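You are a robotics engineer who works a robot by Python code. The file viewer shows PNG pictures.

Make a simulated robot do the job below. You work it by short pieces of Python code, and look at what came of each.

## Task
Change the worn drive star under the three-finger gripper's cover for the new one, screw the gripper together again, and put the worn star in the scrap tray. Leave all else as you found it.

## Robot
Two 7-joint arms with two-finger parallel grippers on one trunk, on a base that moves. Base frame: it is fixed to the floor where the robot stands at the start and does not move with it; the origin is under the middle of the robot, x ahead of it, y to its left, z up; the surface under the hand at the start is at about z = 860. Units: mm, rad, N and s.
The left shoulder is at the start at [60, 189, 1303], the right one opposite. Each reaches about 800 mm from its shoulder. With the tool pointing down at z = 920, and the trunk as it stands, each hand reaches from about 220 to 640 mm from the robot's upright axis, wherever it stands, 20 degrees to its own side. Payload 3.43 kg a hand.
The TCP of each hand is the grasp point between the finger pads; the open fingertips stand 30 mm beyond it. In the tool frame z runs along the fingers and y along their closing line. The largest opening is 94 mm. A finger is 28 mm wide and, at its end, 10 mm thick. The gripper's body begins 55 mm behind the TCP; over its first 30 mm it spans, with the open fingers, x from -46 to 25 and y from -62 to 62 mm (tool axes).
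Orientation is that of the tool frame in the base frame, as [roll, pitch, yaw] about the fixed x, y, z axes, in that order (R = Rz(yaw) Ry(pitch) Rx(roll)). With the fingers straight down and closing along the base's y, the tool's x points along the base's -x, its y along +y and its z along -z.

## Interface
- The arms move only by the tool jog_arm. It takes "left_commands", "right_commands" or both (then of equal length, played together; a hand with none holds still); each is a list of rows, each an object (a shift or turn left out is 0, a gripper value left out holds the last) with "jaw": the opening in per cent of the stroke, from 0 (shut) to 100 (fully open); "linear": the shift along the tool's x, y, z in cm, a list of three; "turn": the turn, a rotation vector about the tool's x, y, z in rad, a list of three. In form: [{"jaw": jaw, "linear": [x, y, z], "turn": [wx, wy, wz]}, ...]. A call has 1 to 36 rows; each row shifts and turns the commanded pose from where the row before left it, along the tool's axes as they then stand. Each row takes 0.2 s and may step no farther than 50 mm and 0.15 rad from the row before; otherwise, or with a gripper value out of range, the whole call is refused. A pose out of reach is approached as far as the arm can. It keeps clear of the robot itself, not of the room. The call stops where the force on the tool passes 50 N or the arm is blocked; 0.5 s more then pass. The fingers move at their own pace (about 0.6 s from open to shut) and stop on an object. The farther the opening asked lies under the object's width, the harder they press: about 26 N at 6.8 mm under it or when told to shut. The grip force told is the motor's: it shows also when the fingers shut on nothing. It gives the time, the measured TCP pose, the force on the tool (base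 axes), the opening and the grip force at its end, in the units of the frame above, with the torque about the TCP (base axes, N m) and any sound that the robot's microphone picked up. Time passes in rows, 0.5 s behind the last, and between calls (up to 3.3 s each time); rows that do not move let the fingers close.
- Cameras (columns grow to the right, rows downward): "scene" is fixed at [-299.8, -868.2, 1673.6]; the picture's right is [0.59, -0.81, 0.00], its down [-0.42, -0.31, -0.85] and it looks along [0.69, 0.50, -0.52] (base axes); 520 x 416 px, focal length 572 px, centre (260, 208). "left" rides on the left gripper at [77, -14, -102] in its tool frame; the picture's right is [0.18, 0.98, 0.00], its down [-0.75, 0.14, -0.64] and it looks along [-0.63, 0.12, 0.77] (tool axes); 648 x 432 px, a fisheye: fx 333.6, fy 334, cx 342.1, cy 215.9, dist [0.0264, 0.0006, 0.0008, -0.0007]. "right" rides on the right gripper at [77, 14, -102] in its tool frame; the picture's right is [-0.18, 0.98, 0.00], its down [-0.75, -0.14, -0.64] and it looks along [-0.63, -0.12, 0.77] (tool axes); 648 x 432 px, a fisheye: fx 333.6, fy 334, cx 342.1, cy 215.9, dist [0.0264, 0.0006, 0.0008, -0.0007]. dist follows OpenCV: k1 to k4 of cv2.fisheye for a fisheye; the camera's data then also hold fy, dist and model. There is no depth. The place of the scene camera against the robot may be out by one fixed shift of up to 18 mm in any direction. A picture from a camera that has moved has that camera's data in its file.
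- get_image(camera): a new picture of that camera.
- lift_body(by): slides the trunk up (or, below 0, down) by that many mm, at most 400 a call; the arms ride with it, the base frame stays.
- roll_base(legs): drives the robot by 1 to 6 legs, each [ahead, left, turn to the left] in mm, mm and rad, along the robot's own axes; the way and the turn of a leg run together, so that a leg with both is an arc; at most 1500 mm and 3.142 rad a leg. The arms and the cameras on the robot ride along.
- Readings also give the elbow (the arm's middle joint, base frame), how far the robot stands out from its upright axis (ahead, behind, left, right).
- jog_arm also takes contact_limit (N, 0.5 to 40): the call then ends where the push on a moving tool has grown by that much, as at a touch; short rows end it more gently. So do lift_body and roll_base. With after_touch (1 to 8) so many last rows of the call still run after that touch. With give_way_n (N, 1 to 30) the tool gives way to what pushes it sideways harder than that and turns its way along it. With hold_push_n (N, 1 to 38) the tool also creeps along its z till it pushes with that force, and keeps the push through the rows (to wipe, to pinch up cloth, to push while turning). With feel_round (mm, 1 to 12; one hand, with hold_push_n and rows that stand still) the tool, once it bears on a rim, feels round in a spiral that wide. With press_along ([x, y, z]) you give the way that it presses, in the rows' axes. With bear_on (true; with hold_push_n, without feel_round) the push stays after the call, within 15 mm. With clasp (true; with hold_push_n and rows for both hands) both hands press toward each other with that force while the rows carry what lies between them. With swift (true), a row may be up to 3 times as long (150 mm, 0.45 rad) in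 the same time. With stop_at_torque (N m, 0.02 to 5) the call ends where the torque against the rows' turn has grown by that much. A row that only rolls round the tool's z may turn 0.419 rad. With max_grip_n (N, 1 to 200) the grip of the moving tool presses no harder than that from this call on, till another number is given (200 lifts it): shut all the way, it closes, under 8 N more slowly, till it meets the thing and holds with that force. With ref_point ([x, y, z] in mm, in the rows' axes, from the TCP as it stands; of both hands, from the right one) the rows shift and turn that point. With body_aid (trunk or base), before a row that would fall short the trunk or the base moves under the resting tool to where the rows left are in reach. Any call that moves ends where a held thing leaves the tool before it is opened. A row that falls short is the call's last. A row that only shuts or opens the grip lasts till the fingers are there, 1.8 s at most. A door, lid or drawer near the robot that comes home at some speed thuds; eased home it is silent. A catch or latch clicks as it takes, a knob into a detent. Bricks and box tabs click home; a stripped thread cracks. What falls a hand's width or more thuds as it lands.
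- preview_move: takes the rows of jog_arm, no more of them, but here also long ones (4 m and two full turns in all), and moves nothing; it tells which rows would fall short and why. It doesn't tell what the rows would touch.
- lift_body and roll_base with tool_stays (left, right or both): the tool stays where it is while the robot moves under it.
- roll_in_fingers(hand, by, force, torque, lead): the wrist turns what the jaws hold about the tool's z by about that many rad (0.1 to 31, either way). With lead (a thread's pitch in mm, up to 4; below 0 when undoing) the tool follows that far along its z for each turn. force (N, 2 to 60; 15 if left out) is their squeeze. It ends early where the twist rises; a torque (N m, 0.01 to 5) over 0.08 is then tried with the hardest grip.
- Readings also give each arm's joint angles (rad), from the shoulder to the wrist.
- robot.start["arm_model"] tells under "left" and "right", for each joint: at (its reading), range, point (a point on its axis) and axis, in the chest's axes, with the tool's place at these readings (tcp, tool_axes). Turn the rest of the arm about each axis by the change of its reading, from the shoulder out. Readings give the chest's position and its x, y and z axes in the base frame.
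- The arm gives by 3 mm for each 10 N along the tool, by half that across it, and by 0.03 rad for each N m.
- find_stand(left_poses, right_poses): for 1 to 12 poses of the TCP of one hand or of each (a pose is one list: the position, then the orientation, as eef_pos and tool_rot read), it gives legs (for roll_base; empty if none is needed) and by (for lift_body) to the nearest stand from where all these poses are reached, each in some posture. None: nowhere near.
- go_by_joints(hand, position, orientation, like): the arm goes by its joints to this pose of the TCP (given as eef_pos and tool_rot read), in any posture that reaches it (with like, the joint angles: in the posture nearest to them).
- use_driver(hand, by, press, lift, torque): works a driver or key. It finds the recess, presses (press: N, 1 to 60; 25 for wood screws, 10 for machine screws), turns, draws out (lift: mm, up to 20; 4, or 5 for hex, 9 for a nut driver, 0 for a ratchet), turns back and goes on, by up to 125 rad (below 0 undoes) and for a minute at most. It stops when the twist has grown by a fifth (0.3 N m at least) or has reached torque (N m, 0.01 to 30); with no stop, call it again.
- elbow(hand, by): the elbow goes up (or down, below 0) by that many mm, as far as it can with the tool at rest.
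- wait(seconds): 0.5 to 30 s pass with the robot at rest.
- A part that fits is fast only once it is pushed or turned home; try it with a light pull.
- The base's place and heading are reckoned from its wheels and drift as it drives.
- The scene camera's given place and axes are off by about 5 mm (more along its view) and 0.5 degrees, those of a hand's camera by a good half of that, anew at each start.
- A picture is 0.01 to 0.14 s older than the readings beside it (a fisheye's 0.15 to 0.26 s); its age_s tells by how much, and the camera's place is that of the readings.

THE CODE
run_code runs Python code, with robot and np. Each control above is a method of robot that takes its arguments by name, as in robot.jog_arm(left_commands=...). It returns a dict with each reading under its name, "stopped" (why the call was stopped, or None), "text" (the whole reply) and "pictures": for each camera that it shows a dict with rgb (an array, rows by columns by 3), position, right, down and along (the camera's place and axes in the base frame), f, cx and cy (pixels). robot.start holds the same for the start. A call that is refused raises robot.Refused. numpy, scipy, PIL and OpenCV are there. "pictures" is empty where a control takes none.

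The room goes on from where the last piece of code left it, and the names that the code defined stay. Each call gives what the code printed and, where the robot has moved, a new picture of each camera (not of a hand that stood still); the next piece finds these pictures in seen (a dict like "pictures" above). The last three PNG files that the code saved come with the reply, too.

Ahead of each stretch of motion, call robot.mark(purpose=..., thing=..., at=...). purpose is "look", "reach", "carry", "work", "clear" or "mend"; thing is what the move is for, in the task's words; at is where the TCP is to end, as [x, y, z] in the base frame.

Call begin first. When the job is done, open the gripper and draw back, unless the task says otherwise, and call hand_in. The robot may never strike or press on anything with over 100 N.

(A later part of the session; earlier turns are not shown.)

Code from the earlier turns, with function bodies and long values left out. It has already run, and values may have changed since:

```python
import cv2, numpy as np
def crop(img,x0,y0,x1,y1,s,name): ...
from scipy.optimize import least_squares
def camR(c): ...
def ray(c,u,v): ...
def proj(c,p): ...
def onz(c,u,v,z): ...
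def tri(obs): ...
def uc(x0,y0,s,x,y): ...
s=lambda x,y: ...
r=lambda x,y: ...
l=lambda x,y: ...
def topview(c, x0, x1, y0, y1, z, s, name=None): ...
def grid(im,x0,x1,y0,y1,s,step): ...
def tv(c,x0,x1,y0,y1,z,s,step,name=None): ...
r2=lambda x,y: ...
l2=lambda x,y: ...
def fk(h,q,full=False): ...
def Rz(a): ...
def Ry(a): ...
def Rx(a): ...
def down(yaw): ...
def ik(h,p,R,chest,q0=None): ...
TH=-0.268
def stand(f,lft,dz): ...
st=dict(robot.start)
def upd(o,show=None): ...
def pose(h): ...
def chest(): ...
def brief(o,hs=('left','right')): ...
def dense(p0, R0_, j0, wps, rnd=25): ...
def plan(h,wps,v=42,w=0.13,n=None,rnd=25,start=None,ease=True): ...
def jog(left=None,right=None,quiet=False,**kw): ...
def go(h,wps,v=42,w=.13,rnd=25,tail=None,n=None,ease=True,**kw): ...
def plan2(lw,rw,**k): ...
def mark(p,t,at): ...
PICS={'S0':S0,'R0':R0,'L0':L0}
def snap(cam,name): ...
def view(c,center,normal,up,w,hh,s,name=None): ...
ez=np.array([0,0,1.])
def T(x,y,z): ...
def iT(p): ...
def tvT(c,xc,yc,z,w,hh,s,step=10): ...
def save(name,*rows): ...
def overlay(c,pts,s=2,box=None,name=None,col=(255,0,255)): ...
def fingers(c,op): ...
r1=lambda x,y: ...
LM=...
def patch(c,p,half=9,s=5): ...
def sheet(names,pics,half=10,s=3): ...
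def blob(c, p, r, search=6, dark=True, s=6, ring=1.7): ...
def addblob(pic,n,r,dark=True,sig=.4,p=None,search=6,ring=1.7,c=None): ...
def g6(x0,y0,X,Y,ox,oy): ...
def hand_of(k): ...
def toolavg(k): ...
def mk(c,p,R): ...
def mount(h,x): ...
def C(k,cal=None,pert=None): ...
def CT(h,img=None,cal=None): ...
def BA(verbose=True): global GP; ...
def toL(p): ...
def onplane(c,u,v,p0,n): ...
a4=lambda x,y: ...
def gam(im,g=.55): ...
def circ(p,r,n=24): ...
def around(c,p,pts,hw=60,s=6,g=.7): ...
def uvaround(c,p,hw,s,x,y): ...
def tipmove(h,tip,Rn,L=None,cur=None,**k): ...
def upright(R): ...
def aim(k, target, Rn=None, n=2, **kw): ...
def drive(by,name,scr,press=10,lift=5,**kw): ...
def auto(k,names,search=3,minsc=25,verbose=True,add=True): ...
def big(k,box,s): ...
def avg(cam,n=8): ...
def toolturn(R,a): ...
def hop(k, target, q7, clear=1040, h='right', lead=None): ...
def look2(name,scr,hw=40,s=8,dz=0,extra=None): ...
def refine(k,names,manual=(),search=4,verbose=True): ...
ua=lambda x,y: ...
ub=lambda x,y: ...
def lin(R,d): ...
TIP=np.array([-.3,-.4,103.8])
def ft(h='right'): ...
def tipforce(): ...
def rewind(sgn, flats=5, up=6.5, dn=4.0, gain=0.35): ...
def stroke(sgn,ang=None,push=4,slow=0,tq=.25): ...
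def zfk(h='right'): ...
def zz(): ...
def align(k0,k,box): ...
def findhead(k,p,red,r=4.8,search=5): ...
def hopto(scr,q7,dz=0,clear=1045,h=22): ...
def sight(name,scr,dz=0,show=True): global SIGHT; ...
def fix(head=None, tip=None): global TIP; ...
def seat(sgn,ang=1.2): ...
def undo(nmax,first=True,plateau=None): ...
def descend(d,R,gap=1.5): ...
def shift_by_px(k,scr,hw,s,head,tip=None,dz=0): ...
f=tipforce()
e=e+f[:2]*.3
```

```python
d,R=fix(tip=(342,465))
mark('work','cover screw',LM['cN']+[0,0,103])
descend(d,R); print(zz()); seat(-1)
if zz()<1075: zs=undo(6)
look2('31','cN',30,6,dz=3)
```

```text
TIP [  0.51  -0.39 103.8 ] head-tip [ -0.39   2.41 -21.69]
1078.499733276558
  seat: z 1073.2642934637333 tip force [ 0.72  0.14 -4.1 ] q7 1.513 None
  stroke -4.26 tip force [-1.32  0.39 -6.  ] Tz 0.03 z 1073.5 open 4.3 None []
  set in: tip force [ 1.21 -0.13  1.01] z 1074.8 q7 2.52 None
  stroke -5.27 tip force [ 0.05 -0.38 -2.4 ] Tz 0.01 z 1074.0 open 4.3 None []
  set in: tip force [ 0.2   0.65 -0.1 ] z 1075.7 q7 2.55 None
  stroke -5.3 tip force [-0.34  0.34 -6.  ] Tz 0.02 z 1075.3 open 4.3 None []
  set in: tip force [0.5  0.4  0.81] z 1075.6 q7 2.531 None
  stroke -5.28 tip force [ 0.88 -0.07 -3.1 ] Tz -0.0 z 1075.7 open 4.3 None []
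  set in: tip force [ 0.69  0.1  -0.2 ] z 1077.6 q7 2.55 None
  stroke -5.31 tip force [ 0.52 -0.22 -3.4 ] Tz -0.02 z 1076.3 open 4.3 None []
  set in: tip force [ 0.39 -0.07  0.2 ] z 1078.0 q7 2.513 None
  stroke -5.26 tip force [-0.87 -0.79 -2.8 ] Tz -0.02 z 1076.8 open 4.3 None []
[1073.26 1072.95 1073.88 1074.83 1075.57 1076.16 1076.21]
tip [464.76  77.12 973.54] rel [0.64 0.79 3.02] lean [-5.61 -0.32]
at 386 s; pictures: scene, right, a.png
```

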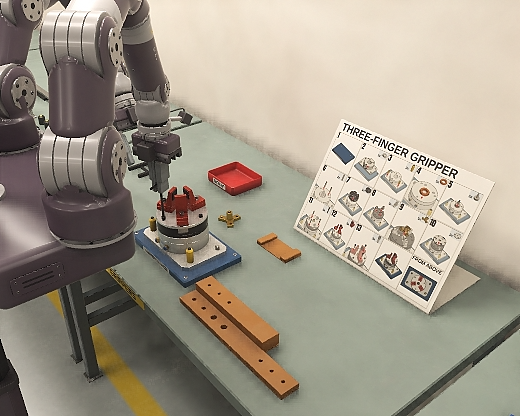

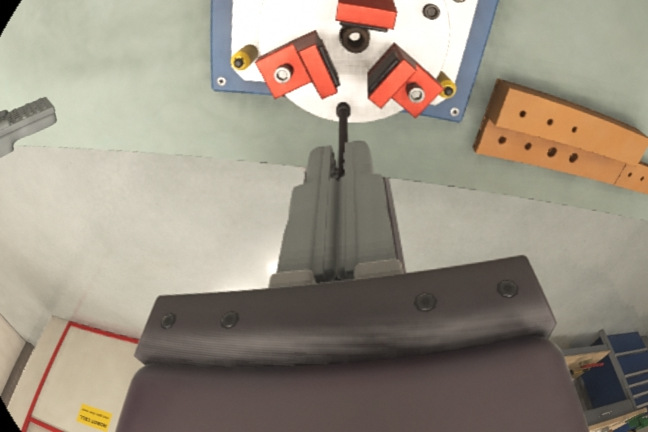

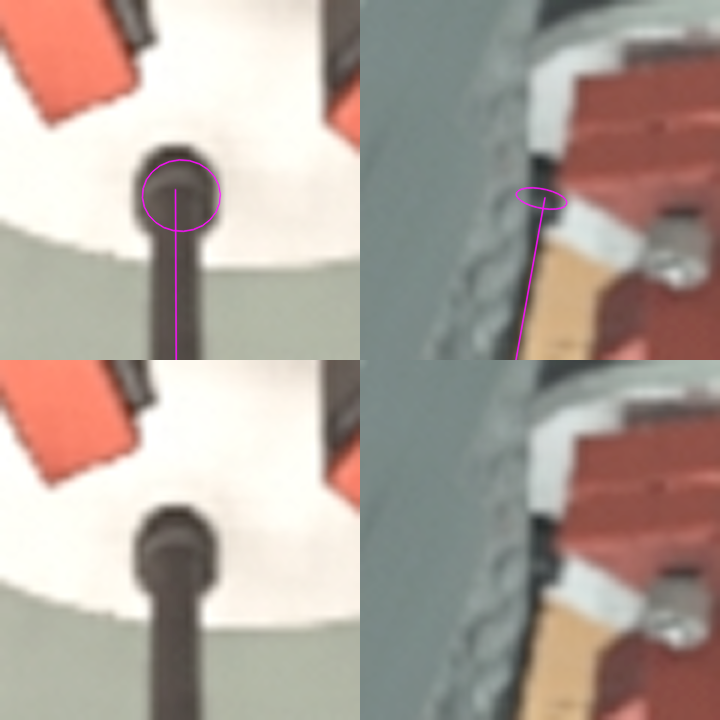

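```python
o=hopto('cL',2.7)
d,R=sight('32','cL')
if np.linalg.norm(d[:2])<4:
    mark('work','cover screw',LM['cL']+[0,0,103])
    descend(d,R); print(zz()); seat(-1)
    names=['L33_s']; snap('left','L33_s')
    if zz()<1075:
        for i in range(6):
            undo(1,first=(i==0)); snap('left','L33_%d'%i); names.append('L33_%d'%i)
    out=[]
    for k in names:
        dd=align(names[0],k,(300,115,365,145)); M=np.float32([[12,0,-(331+dd[0])*12],[0,12,-(143+dd[1])*12]])
        im=gam(cv2.warpAffine(PICS[k]['rgb'],M,(300,330),flags=cv2.INTER_CUBIC),.8)
        for y in range(0,330,36): cv2.line(im,(0,y),(40,y),(0,0,255),1); cv2.line(im,(260,y),(300,y),(0,0,255),1)
        out.append(im)
    save('b.png',out[:4],out[4:]) if len(out)>4 else save('b.png',out)
```

```text
t 389.9 stopped: None
  right [549.1, -29.5, 1097.9] [3.139, -0.004, 0.909] F [0.6, 0.6, -0.5] T [0.0, 0.04, 0.01] open 4.3 25.7 q [-0.756, 0.592, 0.459, 1.377, -0.003, 0.707, 2.714]
  > right joints allow a turn about the tool's z of: [0.175, -5.585]
head-tip [ -0.91   2.34 -20.39] score 123 vs map [-0.3   1.59] lean [4.3 2.3]
1078.6451120938946
  seat: z 1071.9842890978196 tip force [ 0.26 -0.07 -3.6 ] q7 1.532 None
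  stroke -4.3 tip force [ 0.1   0.79 -4.8 ] Tz 0.03 z 1072.8 open 4.3 None []
[1071.98 1072.73]
  set in: tip force [-0.31  1.12  0.31] z 1073.3 q7 2.525 None
  stroke -5.28 tip force [ 0.12  0.69 -3.7 ] Tz 0.01 z 1074.6 open 4.3 None []
[1072.73 1074.31]
  set in: tip force [-0.04  0.34  0.  ] z 1074.7 q7 2.531 None
  stroke -5.28 tip force [ 1.    0.68 -5.28] Tz 0.05 z 1074.5 open 4.3 None []
[1074.31 1074.24]
  set in: tip force [0.35 0.04 0.6 ] z 1075.9 q7 2.536 None
  stroke -5.29 tip force [-1.15 -0.11 -4.99] Tz -0.011 z 1076.3 open 4.3 None []
[1074.24 1075.51]
  set in: tip force [1.46 0.11 0.31] z 1077.2 q7 2.532 None
  stroke -5.28 tip force [ 0.35 -0.64 -4.1 ] Tz 0.0 z 1077.3 open 4.3 None []
[1075.51 1076.38]
  set in: tip force [ 1.03 -0.11  0.5 ] z 1078.6 q7 2.538 None
  stroke -5.28 tip force [-0.82  0.5  -4.6 ] Tz 0.02 z 1075.6 open 4.3 None []
[1076.38 1076.01]
at 434 s; pictures: scene, right, a.png, b.png
```

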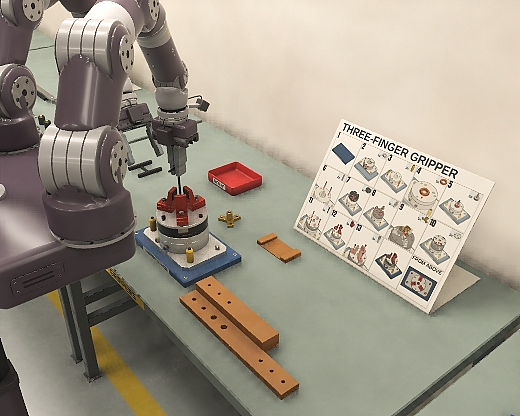

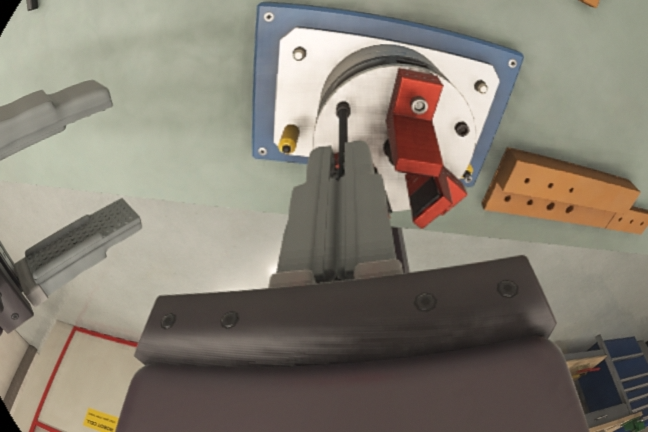

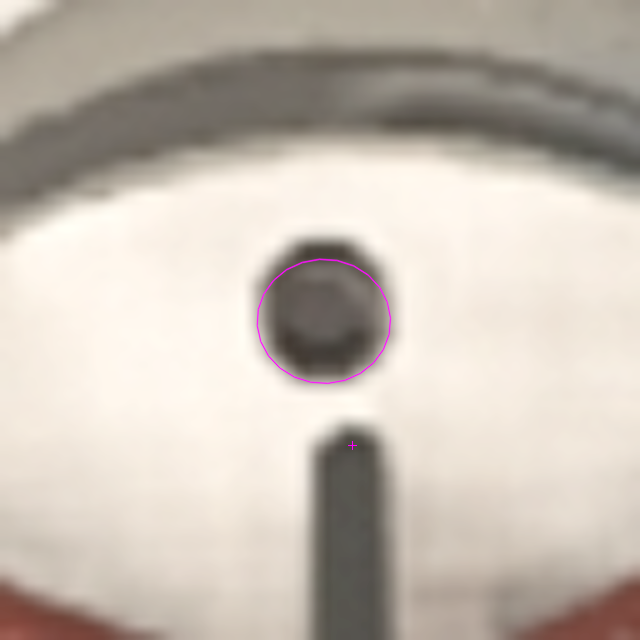

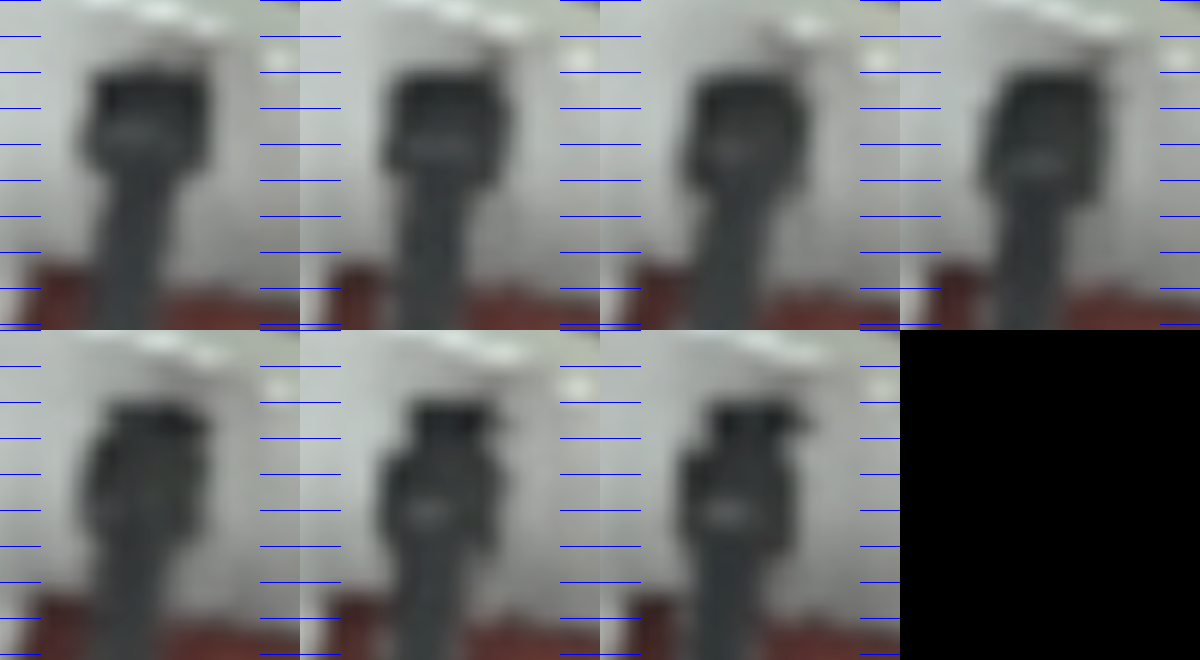

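```python
o=hopto('cR',2.7)
d,R=sight('34','cR')
if np.linalg.norm(d[:2])<4:
    mark('work','cover screw',LM['cR']+[0,0,103])
    descend(d,R); print(zz()); seat(-1)
    if zz()<1075:
        undo(5); f=rewind(-1,flats=3); stroke(-1,ang=3.1)
snap('right','R35');snap('left','L35')
```

```text
t 438.0 stopped: None
  right [524.6, -112.3, 1097.5] [3.139, -0.006, 0.758] F [-0.8, 0.2, -0.8] T [0.02, -0.01, -0.03] open 4.3 26.1 q [-0.6, 0.407, 0.572, 1.581, 0.003, 0.572, 2.704]
  > right joints allow a turn about the tool's z of: [0.175, -5.585]
head-tip [  1.29   2.13 -20.86] score 125 vs map [0.48 0.08] lean [5.43 4.51]
1079.3467465186102
  seat: z 1071.9145998414501 tip force [ 0.36  0.15 -5.6 ] q7 1.496 None
  stroke -4.24 tip force [-1.42  0.39 -3.6 ] Tz 0.0 z 1073.9 open 4.3 None []
  set in: tip force [-1.65  0.53 -1.  ] z 1075.0 q7 2.55 None
  stroke -5.3 tip force [-1.22  0.65 -4.2 ] Tz 0.01 z 1076.3 open 4.3 None []
  set in: tip force [-1.06  0.19 -1.89] z 1079.3 q7 2.534 None
  stroke -5.29 tip force [-0.37  0.31 -1.5 ] Tz 0.03 z 1077.8 open 4.3 None []
  set in: tip force [-0.9  -0.89 -6.79] z 1079.6 q7 2.531 None
  not in at once
  seat: z 1078.9957774819436 tip force [ 0.4  -0.09 -6.2 ] q7 1.333 None
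  stroke -4.09 tip force [-1.01  0.74 -0.99] Tz 0.011 z 1077.1 open 4.3 None []
  set in: tip force [ 1.15 -0.39  0.5 ] z 1079.6 q7 2.539 None
  stroke -5.3 tip force [-0.01 -0.19 -4.9 ] Tz 0.0 z 1078.8 open 4.3 None []
[1071.91 1073.39 1075.74 1076.94 1077.1  1077.98]
  set in: tip force [ 1.28 -0.63 -7.  ] z 1082.3 q7 0.445 None
  stroke -3.12 tip force [-0.02 -0.77 -1.4 ] Tz 0.0 z 1080.5 open 4.3 None []
at 483 s; pictures: scene, right, a.png
```

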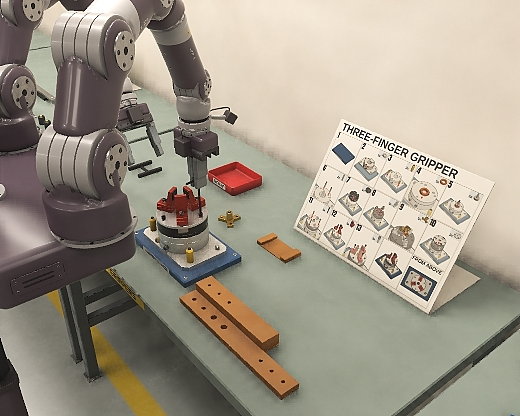

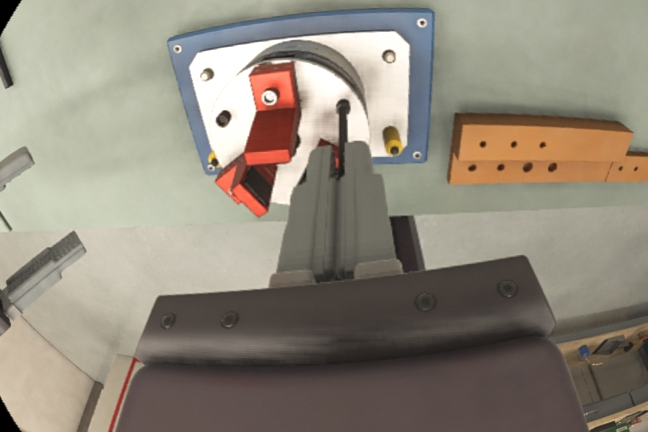

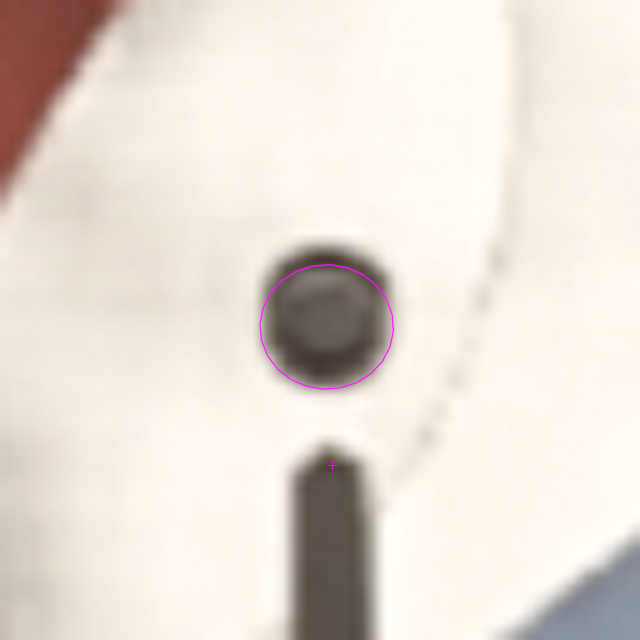

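```python
refine('R35',['B2','B3','B4','tall1','tall2','tall3','nutR'])
c=C('R35'); p,R=c['tool']; tip=p+R@TIP; print(iT(tip-LM['cR']))
mk_=[circ(np.r_[LM['cR'][:2],973.3],4.7),circ(np.r_[LM['cR'][:2],977],4.7)]
save('a.png',[around(c,LM['cR'],mk_,22,10,.5),around(c,LM['cR'],[],22,10,.5),around(C('L35'),LM['cR'],mk_,22,10)],[gam(overlay(CT('right',k),[],6,(315,95,370,195)),.5) for k in('R23','R34','R35')]+[big('S1',(183,200,213,230),12)[:300,:300].repeat(2,0)[:600][::1]*0])
snap('scene','S35'); save('b.png',[big('S1',(180,185,215,230),12),big('S35',(180,185,215,230),12)])
```

```text
R35 B2 [ 0.42 -0.37] 28 True; R35 B3 [ 0.11 -0.51] 45 True; R35 B4 [ 0.47 -0.83] 36 True; R35 tall1 [-0.16 -0.63] 76 True; R35 tall2 [-0.04 -0.68] 72 True; R35 tall3 [-0.11 -0.8 ] 67 True; R35 nutR [ 1.34 -0.03] 73 True; 
R35 pert [-0.15  0.36  0.07] [ 1.09 -0.28  0.68] res [[0.1, 0.2], [0.1, -0.1], [-0.1, 0.1], [-0.1, -0.2], [-0.1, -0.1], [-0.1, -0.1], [0.4, 1.1]]
[0.23 0.14 6.73]
at 483 s; pictures: a.png, b.png
```

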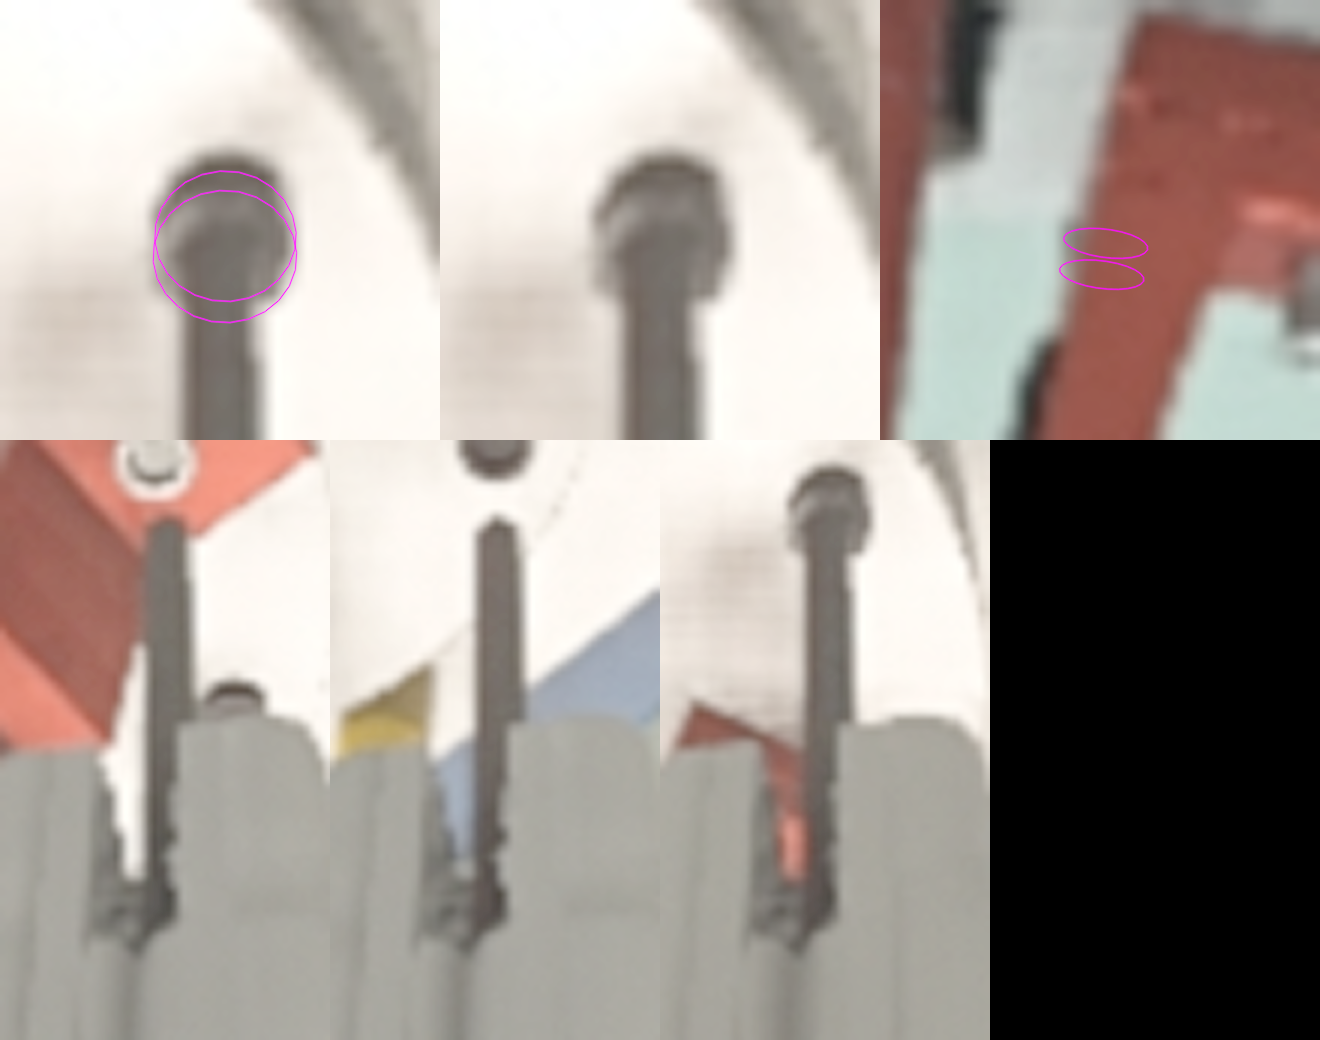

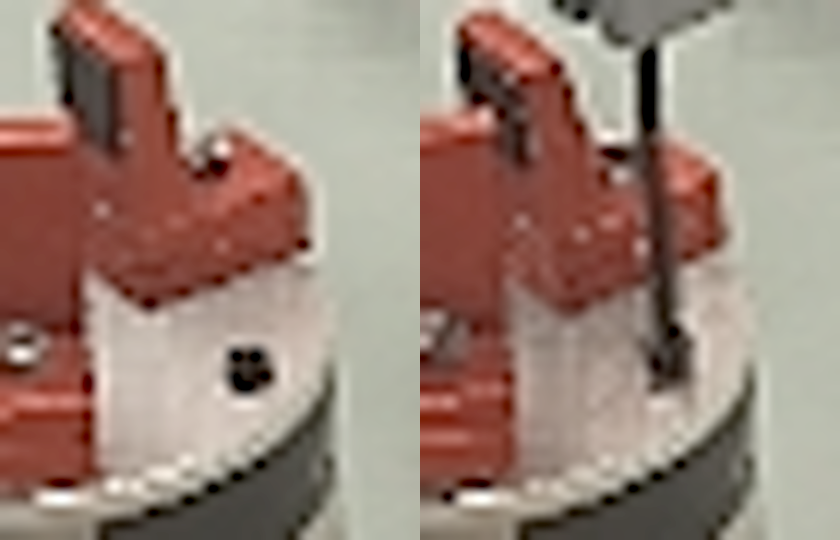

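```python
C0=T(512.6,76.2,0)
def er(a): return Rz(TH+np.radians(a))@[1,0,0]
def et(a): return Rz(TH+np.radians(a))@[0,1,0]
def loc(p,a): d=np.array(p)-C0; return np.array([d@er(a),d@et(a),p[2]])
def W(a,r,t,z): return C0+er(a)*r+et(a)*t+[0,0,z]
# side view of the far finger (tight) from L9, on the plane of its left face
im=view(C('L9'),W(0,40,13,1000),et(0),ez,70,90,8); 
def axes(im,w,hh,s,c0,c1,sg=1,step=10):
    im=im.copy()
    for a in range(int(np.ceil((c0-w/2)/step)*step),int(c0+w/2)+1,step):
        u=int((w/2+sg*(a-c0))*s); cv2.putText(im,str(a),(u-8,12),0,.4,(0,0,255),1)
        for b in range(int(np.ceil((c1-hh/2)/step)*step),int(c1+hh/2)+1,step):
            v=int((hh/2-(b-c1))*s); cv2.circle(im,(u,v),1,(255,0,255),-1); cv2.putText(im,str(b),(0,v+4),0,.4,(0,0,255),1)
    return im
a=axes(gam(im,.8),70,90,8,40,1000,-1)
b=tvT(C('R26'),512.6,76.2,967.5,144,144,5)
cv2.circle(b,(360,360),62*5,(255,0,255),1)
save('a.png',[a,b])
```

```text
at 483 s; pictures: a.png
```

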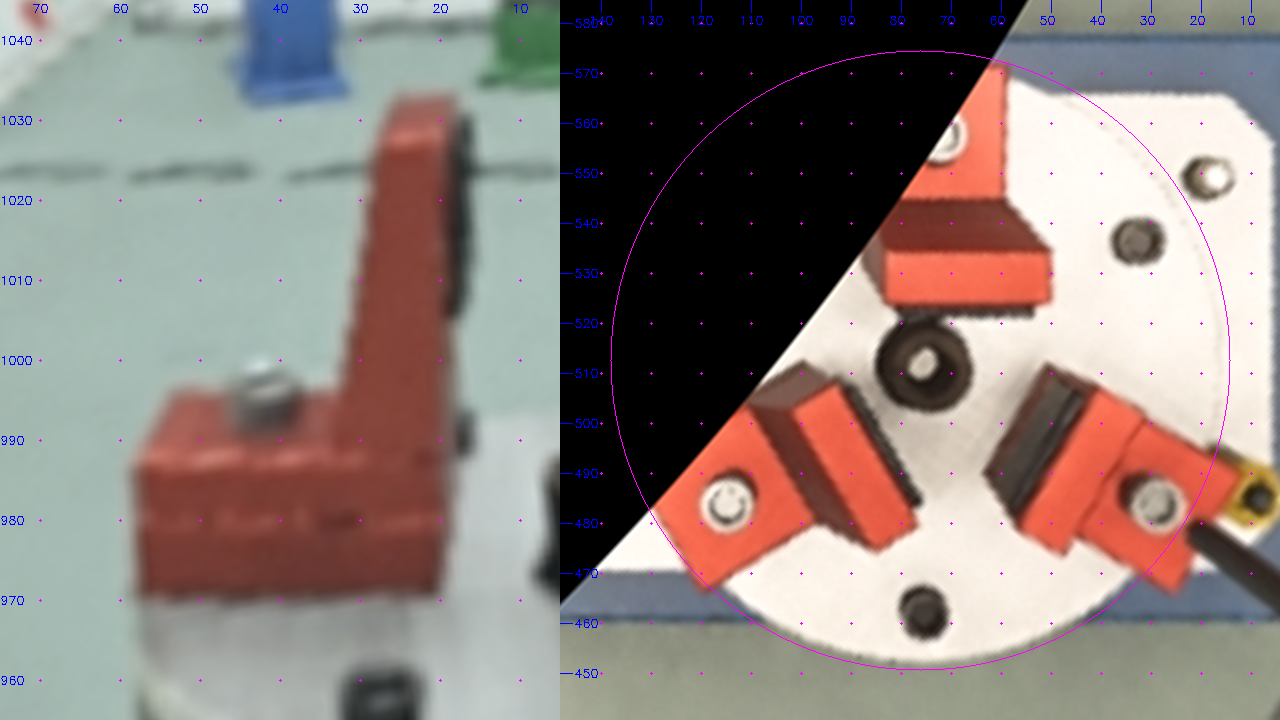

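```python
def Rcam(phi): return down(TH+np.radians(phi-180))
pr,Rr=pose('right'); Rw=Rcam(270)
pRw=np.r_[LM['end1'][:2],960+103.8]
rr=plan('right',[(pr+[0,0,12],upright(Rr)),(pr+[0,0,62],upright(Rr)),(T(500,-130,1140),None),(pRw,Rw)],v=46,w=.145)
lr=[{}]*4+plan('left',[(W(120,25,0,1100),Rcam(120),44),(W(120,25,0,1075),Rcam(120),42)])+[{}]
n=max(len(lr),len(rr)); z_=[{'linear':[0,0,0]}]; fx=lambda r_:[x or z_[0] for x in r_]+z_*(n-len(r_))
pv=robot.preview_move(left_commands=fx(lr),right_commands=fx(rr))['text']; print(pv,len(lr),len(rr))
if 'every row is in reach' in pv:
    mark('reach','gripper finger',W(120,25,0,1034))
    o=jog(lr,rr)
    snap('left','L36');snap('right','R36')
    refine('L36',['B1','B4','nutL'])
    def box(a,r0,r1,t,z): return np.array([W(a,r0,-t,z),W(a,r1,-t,z),W(a,r1,t,z),W(a,r0,t,z),W(a,r0,-t,z)])
    c=C('L36')
    save('a.png',[around(c,W(120,30,0,1000),[box(120,16.5,24.5,12.5,1027.5),box(120,32,57,12.5,989)]+fingers(c,42),80,5),gam(overlay(CT('right','R36'),[TIP],7,(315,85,370,195)))[:770].repeat(1,0).__class__ and np.pad(gam(overlay(CT('right','R36'),[TIP],7,(315,85,370,195))),((0,30),(0,0),(0,0)))])
```

```text
every row is in reach 14 18
t 488.1 stopped: None
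  left [505.9, -37.4, 1074.3] [3.139, -0.001, 1.822] F [-0.3, 1.1, -0.1] T [0.01, 0.02, 0.01] open 41.5 0.0 q [-0.295, 0.476, 0.291, 2.155, -0.014, 0.216, -0.735]
  right [317.2, -427.7, 1065.2] [3.136, -0.004, -1.845] F [-0.6, 0.8, 0.0] T [-0.01, 0.0, 0.03] open 4.3 26.2 q [0.565, 0.117, 0.815, 2.021, -0.042, 0.19, -2.098]
  > left joints allow a turn about the tool's z of: [2.269, -3.665]
  > right joints allow a turn about the tool's z of: [5.061, -0.873]
L36 B4 [-0.79  1.56] 30 True; 
L36 pert [ 0.19 -1.28  0.09] [-0.73 -0.2  -0.45] res [[-0.1, 0.3]]
at 488 s; pictures: scene, right, left, a.png
```

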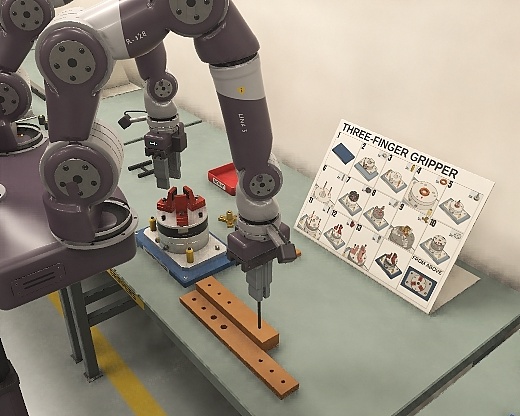

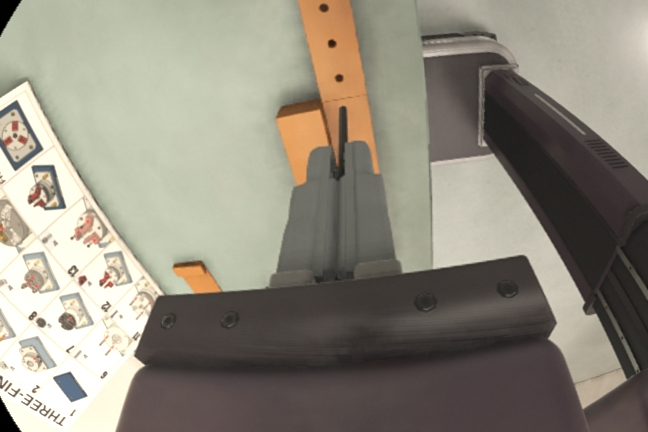

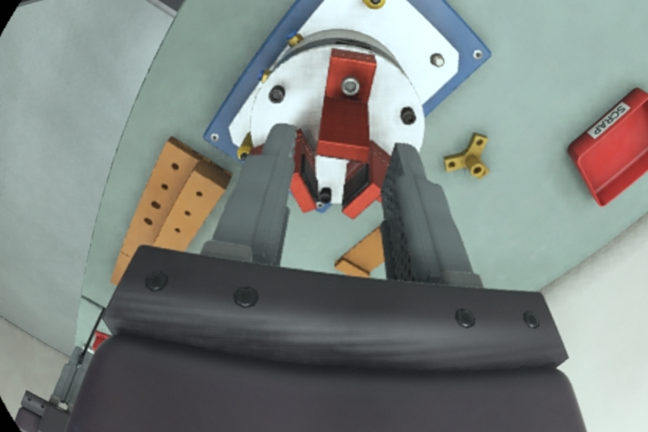

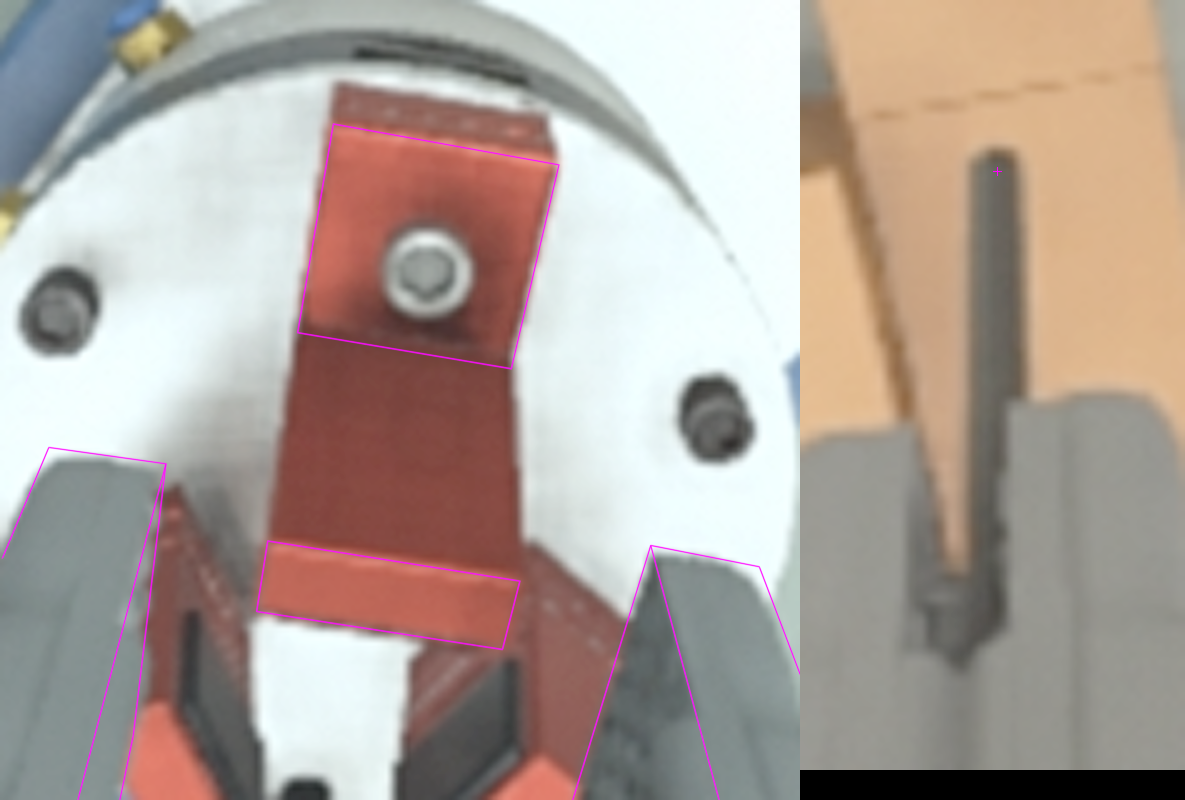

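```python
def gofrom(h,k,wps,**kw):
    pk={a:kw.pop(a) for a in('v','w','rnd','n','ease') if a in kw}; tail=kw.pop('tail',[])
    return jog(**{h:plan(h,wps,start=C(k)['tool'],**pk)+tail},**kw)
o=gofrom('left','L36',[(W(120,24,0,1034),Rcam(120),36)],v=22,tail=[{'jaw':0}])
FP={120:pose('left')}
mark('carry','gripper finger',W(120,24,0,1050))
o=jog(left=[{'linear':[0,0,-.4]}]*4,contact_limit=8)
snap('left','L37'); c=C('L37')
save('a.png',around(c,W(120,35,0,1000),[],80,5))
```

```text
t 489.8 stopped: None
  left [508.1, -38.6, 1034.3] [3.141, -0.005, 1.83] F [-0.5, 0.0, 1.7] T [0.02, 0.05, -0.02] open 25.2 26.2 q [-0.293, 0.586, 0.342, 2.093, -0.021, 0.122, -0.719]
  > left joints allow a turn about the tool's z of: [2.269, -3.665]
t 491.0 stopped: None
  left [508.1, -39.1, 1050.2] [3.141, -0.003, 1.83] F [0.0, -0.2, -1.4] T [0.0, 0.01, -0.02] open 25.2 25.5 q [-0.297, 0.541, 0.325, 2.115, -0.016, 0.161, -0.721]
  > left joints allow a turn about the tool's z of: [2.269, -3.665]
at 491 s; pictures: scene, left, a.png
```

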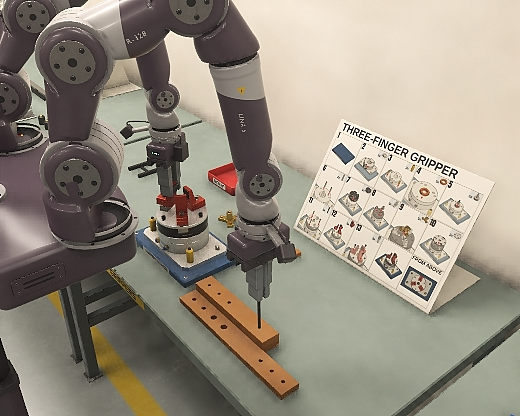

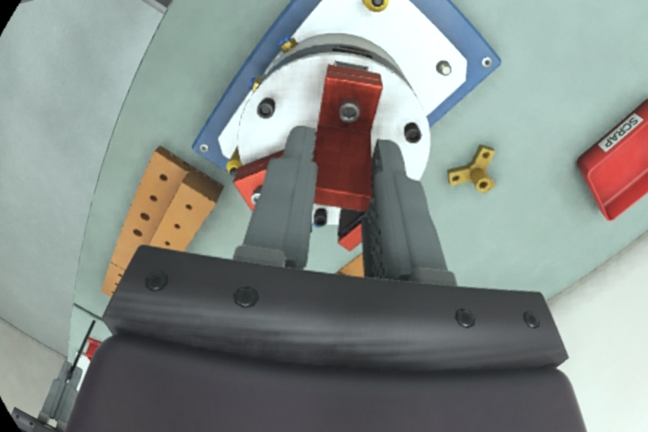

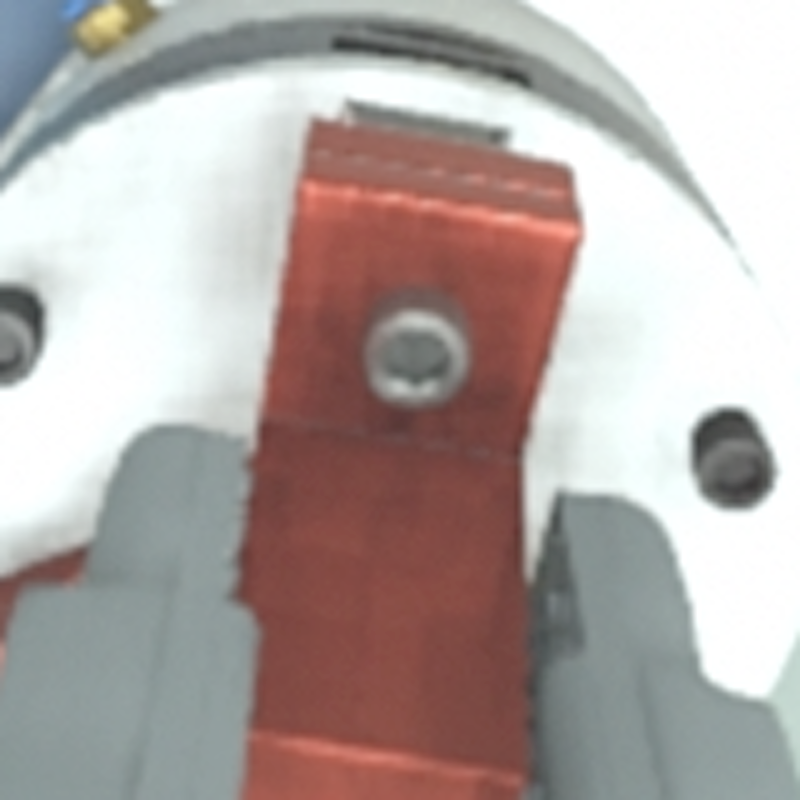

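```python
PARK={120:T(450,280,0),240:T(525,280,0),0:T(595,280,0)}; PARKED={}
def park(a,via):
    Rp=Rcam(a)@Ry(-.075); P_=PARK[a]
    mark('carry','gripper finger',P_+[0,0,927])
    o=go('left',via+[(P_+[0,0,1000],Rp),(P_+[0,0,934],Rp)],rnd=40)
    R=pose('left')[1]
    o=jog(left=[lin(R,[0,0,-4])]*3+[lin(R,[0,0,-2])],contact_limit=3)
    PARKED[a]=pose('left'); return o
o=park(120,[(W(120,70,0,1062),None)])
snap('left','L38')
```

```text
t 493.7 stopped: None
  left [511.6, 150.2, 933.5] [-3.137, 0.079, 1.829] F [-0.3, 0.7, -1.2] T [-0.01, 0.0, 0.01] open 25.2 26.2 q [0.438, 0.22, 1.401, 1.403, 0.613, 0.138, -2.082]
  > left joints allow a turn about the tool's z of: [1.222, -6.283]
t 494.7 stopped: stopped in row 2 (left hand): the force on the tool changed by as much as was asked; the commanded pose now lies on the row's line, as far along as the tool got
  left [509.2, 151.1, 932.0] [-3.137, 0.079, 1.829] F [0.4, -0.7, -1.7] T [0.0, 0.01, -0.01] open 25.2 25.9 q [0.44, 0.213, 1.414, 1.396, 0.614, 0.138, -2.086]
  > left joints allow a turn about the tool's z of: [1.222, -6.283]
  > stopped in row 2 (left hand): the force on the tool changed by as much as was asked; the commanded pose now lies on the row's line, as far along as the tool got
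at 495 s; pictures: scene, left
```

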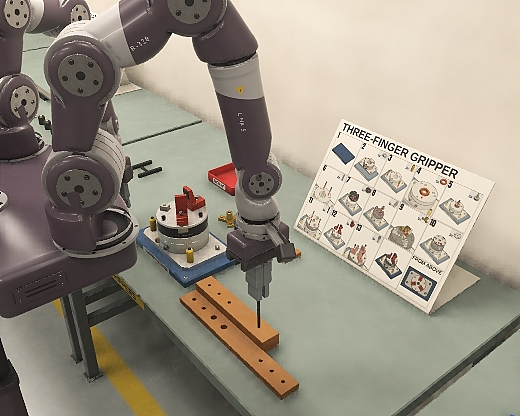

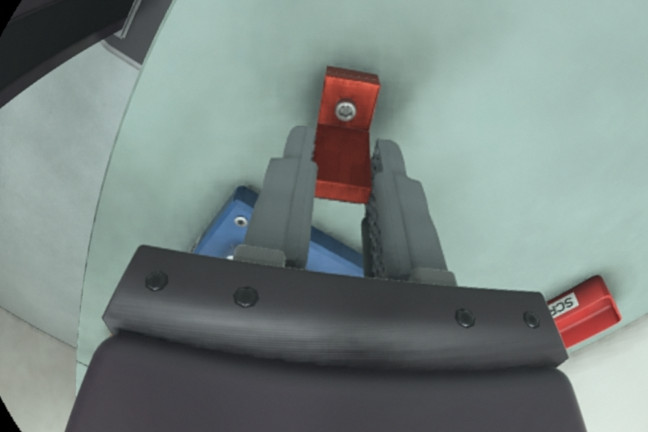

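```python
o=jog(left=[{}]*6,hold_push_n=2); ft('left')
snap('left','L39')
save('a.png',[big('L38',(300,50,400,150),6),big('L39',(300,50,400,150),6)])
```

```text
t 496.1 stopped: None
  left [509.2, 150.9, 931.9] [-3.139, 0.077, 1.829] F [0.1, 0.1, 1.4] T [0.05, -0.03, 0.03] open 25.2 26.1 q [0.442, 0.215, 1.414, 1.395, 0.613, 0.136, -2.086]
  > left joints allow a turn about the tool's z of: [1.222, -6.283]
   F tool [-0.04  0.12 -1.4 ] T tool [-0.04  0.04 -0.03] q7 -2.086 z 931.9 open 25.2
at 496 s; pictures: scene, a.png
```

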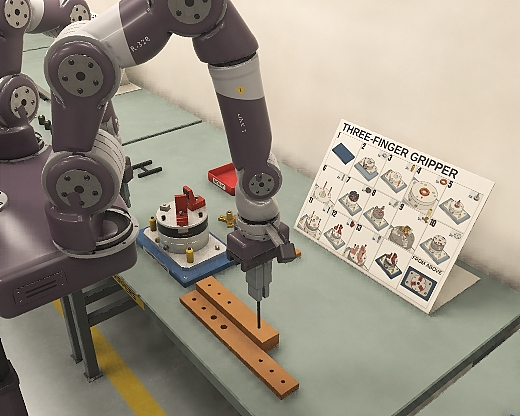

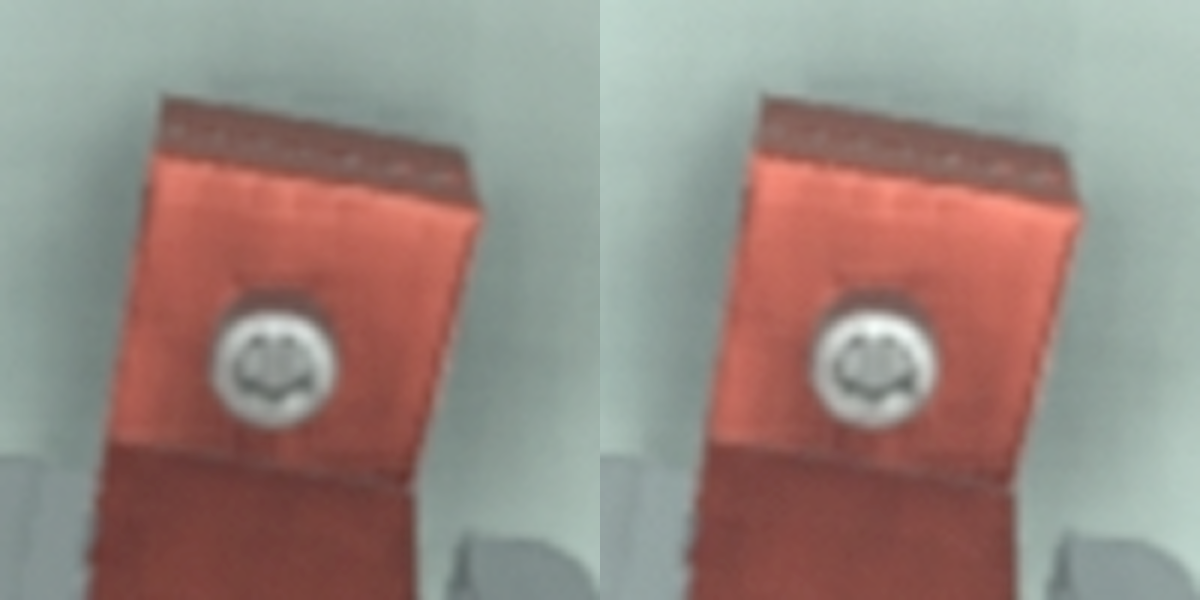

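```python
obs=[(C('L2'),*uc(120,100,3,1172,29)),(C('R4'),*uc(200,20,4,312,386)),(C('L3'),554,160.5),(C('L1'),172,141.5)]
print(tri(obs), iT(tri(obs)[0]))
ct=CT('left'); 
for nm,xy in {'foot top L':(156,153),'foot top R':(484,212),'foot bot L':(163,93),'foot bot R':(465,146),'root L':(108,440),'root R':(414,487)}.items():
    sg=-1 if nm[-1]=='L' else 1
    q=onplane(ct,*uc(300,50,6,*xy),np.array([0,sg*12.5,0]),np.array([0,1.,0])); print(nm,q)
def width_depth(ct,a,b,w):
    o_,d1=ray(ct,*a); _,d2=ray(ct,*b)
    # both corners at the same x,z, w apart in y
    f=lambda x:np.r_[proj(ct,[x[0],x[1]-w/2,x[2]])-a,proj(ct,[x[0],x[1]+w/2,x[2]])-b]
    return least_squares(f,[30,0,50.]).x
for nm,a,b in(('top',(156,153),(484,212)),('bot',(163,93),(465,146)),('root',(108,440),(414,487))): print(nm,width_depth(ct,np.array(uc(300,50,6,*a)),np.array(uc(300,50,6,*b)),25.2))
p,R=pose('right'); c=C('R36'); snap('right','R39'); save('a.png',big('R39',(130,230,260,330),5))
```

```text
(array([ 747.17, -224.41,  863.15]), [array([ 1. , -1.6]), array([-0.4,  0.2]), array([ 0.8, -0.6]), array([-1. , -0.4])]) [779.92 -18.55 863.15]
foot top L [ -2.89 -12.5  165.84]
foot top R [31.01 12.5  50.78]
foot bot L [-127.64  -12.5   673.96]
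foot bot R [31.45 12.5  67.78]
root L [-38.87 -12.5  149.79]
root R [ 6.69 12.5  51.14]
top [31.15 -0.2  50.18]
bot [31.93 -0.44 65.54]
root [ 6.73 -0.18 50.63]
at 496 s; pictures: a.png
```

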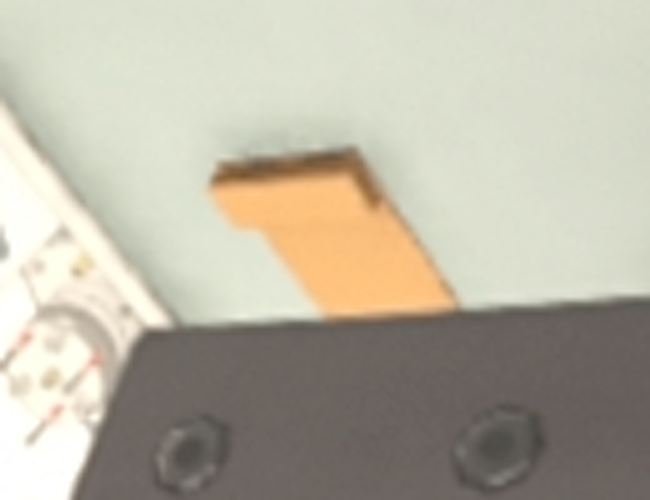

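```python
o=jog(left=[{'turn':[0,.03,0]},{'turn':[0,.03,0]}],ref_point=[31.5,0,67],quiet=True); PARKED[120]=pose('left')
p,R=pose('left')
mark('clear','gripper finger',p+[0,0,45])
o=jog(left=[{'jaw':42}],quiet=True); snap('left','L40')
rows=plan('left',[(p+[0,0,50],R),(T(460,200,1085),Rcam(170)),(W(240,25,0,1095),Rcam(240)),(W(240,25,0,1075),Rcam(240))],rnd=40,w=.14)+[{'linear':[0,0,0]}]
pv=robot.preview_move(left_commands=rows)['text']; print(pv,len(rows))
if 'every row is in reach' in pv:
    mark('reach','gripper finger',W(240,24,0,1034))
    o=jog(left=rows); snap('left','L41')
    refine('L41',['B1','B2','B3','nutR','tall1','tall2']); c=C('L41')
    save('a.png',[around(c,W(240,30,0,1000),[box(240,16.5,24.5,12.5,1027.5),box(240,32,57,12.5,989)]+fingers(c,40),80,4),big('L40',(270,50,430,210),4)])
```

```text
every row is in reach 19
t 502.6 stopped: None
  left [497.6, -79.2, 1076.5] [3.139, 0.005, -2.361] F [-0.4, 0.1, 0.3] T [0.0, 0.05, 0.01] open 39.0 0.1 q [-0.422, 0.239, 0.679, 1.845, -0.014, 0.38, 1.492]
  > left joints allow a turn about the tool's z of: [4.363, -1.396]
L41 B1 [1.   0.09] 33 True; 
L41 pert [-0.63  0.09  0.02] [0.1  0.5  0.35] res [[0.2, -0.1]]
at 503 s; pictures: scene, left, a.png
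```

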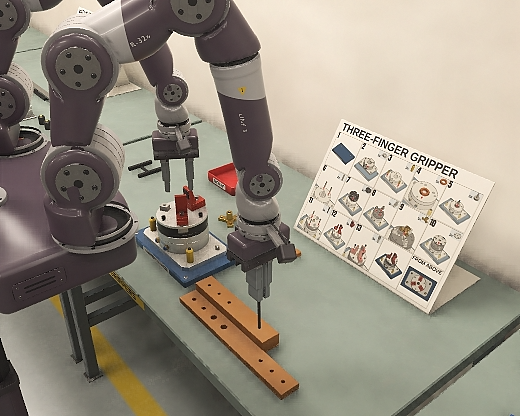

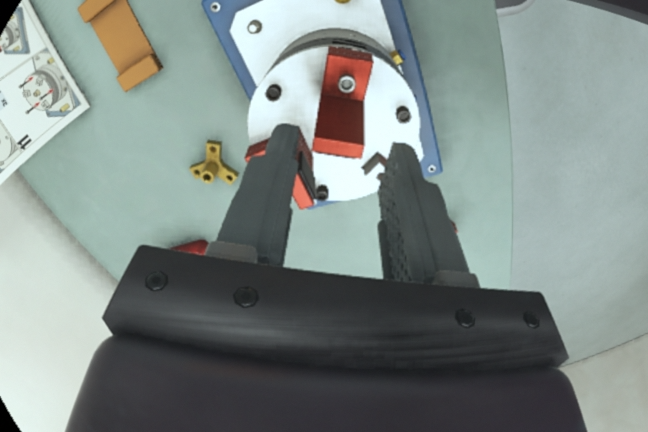

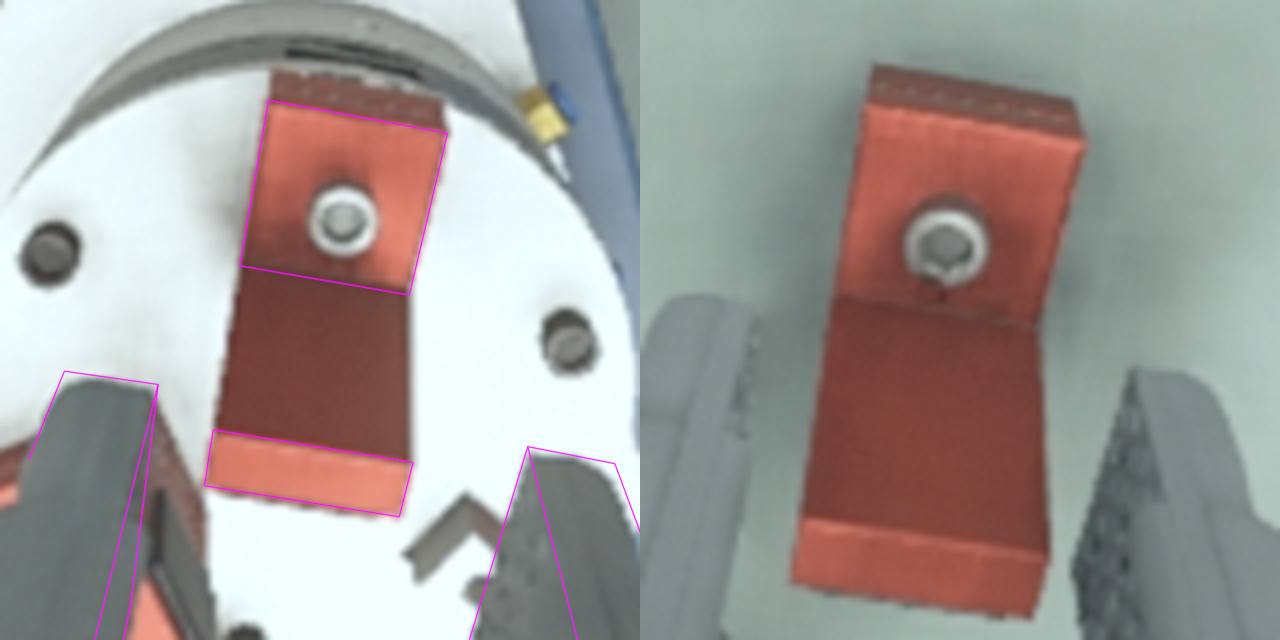

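```python
def park(a,via):
    Rp=Rcam(a)@Ry(-.025); P_=PARK[a]
    mark('carry','gripper finger',P_+[0,0,929])
    o=go('left',via+[(P_+[0,0,1000],Rp),(P_+[0,0,936],Rp)],rnd=40)
    R=pose('left')[1]
    o=jog(left=[lin(R,[0,0,-4])]*2+[lin(R,[0,0,-2])]*2,contact_limit=3.5)
    PARKED[a]=pose('left'); return o
o=gofrom('left','L41',[(W(240,24,0,1034),Rcam(240),36)],v=22,tail=[{'jaw':0}],quiet=True)
FP[240]=pose('left'); print(st['left_opening'])
mark('carry','gripper finger',W(240,24,0,1050))
o=jog(left=[{'linear':[0,0,-.4]}]*4,contact_limit=8)
snap('left','L42'); c=C('L42')
save('a.png',around(c,W(240,35,0,1000),[],70,4))
```

```text
25.4
t 505.5 stopped: None
  left [497.0, -79.7, 1049.2] [-3.139, -0.005, -2.361] F [-0.6, 1.0, -1.0] T [0.03, 0.03, -0.03] open 25.4 26.7 q [-0.415, 0.312, 0.712, 1.805, 0.017, 0.309, 1.456]
  > left joints allow a turn about the tool's z of: [4.363, -1.571]
at 506 s; pictures: scene, left, a.png
```

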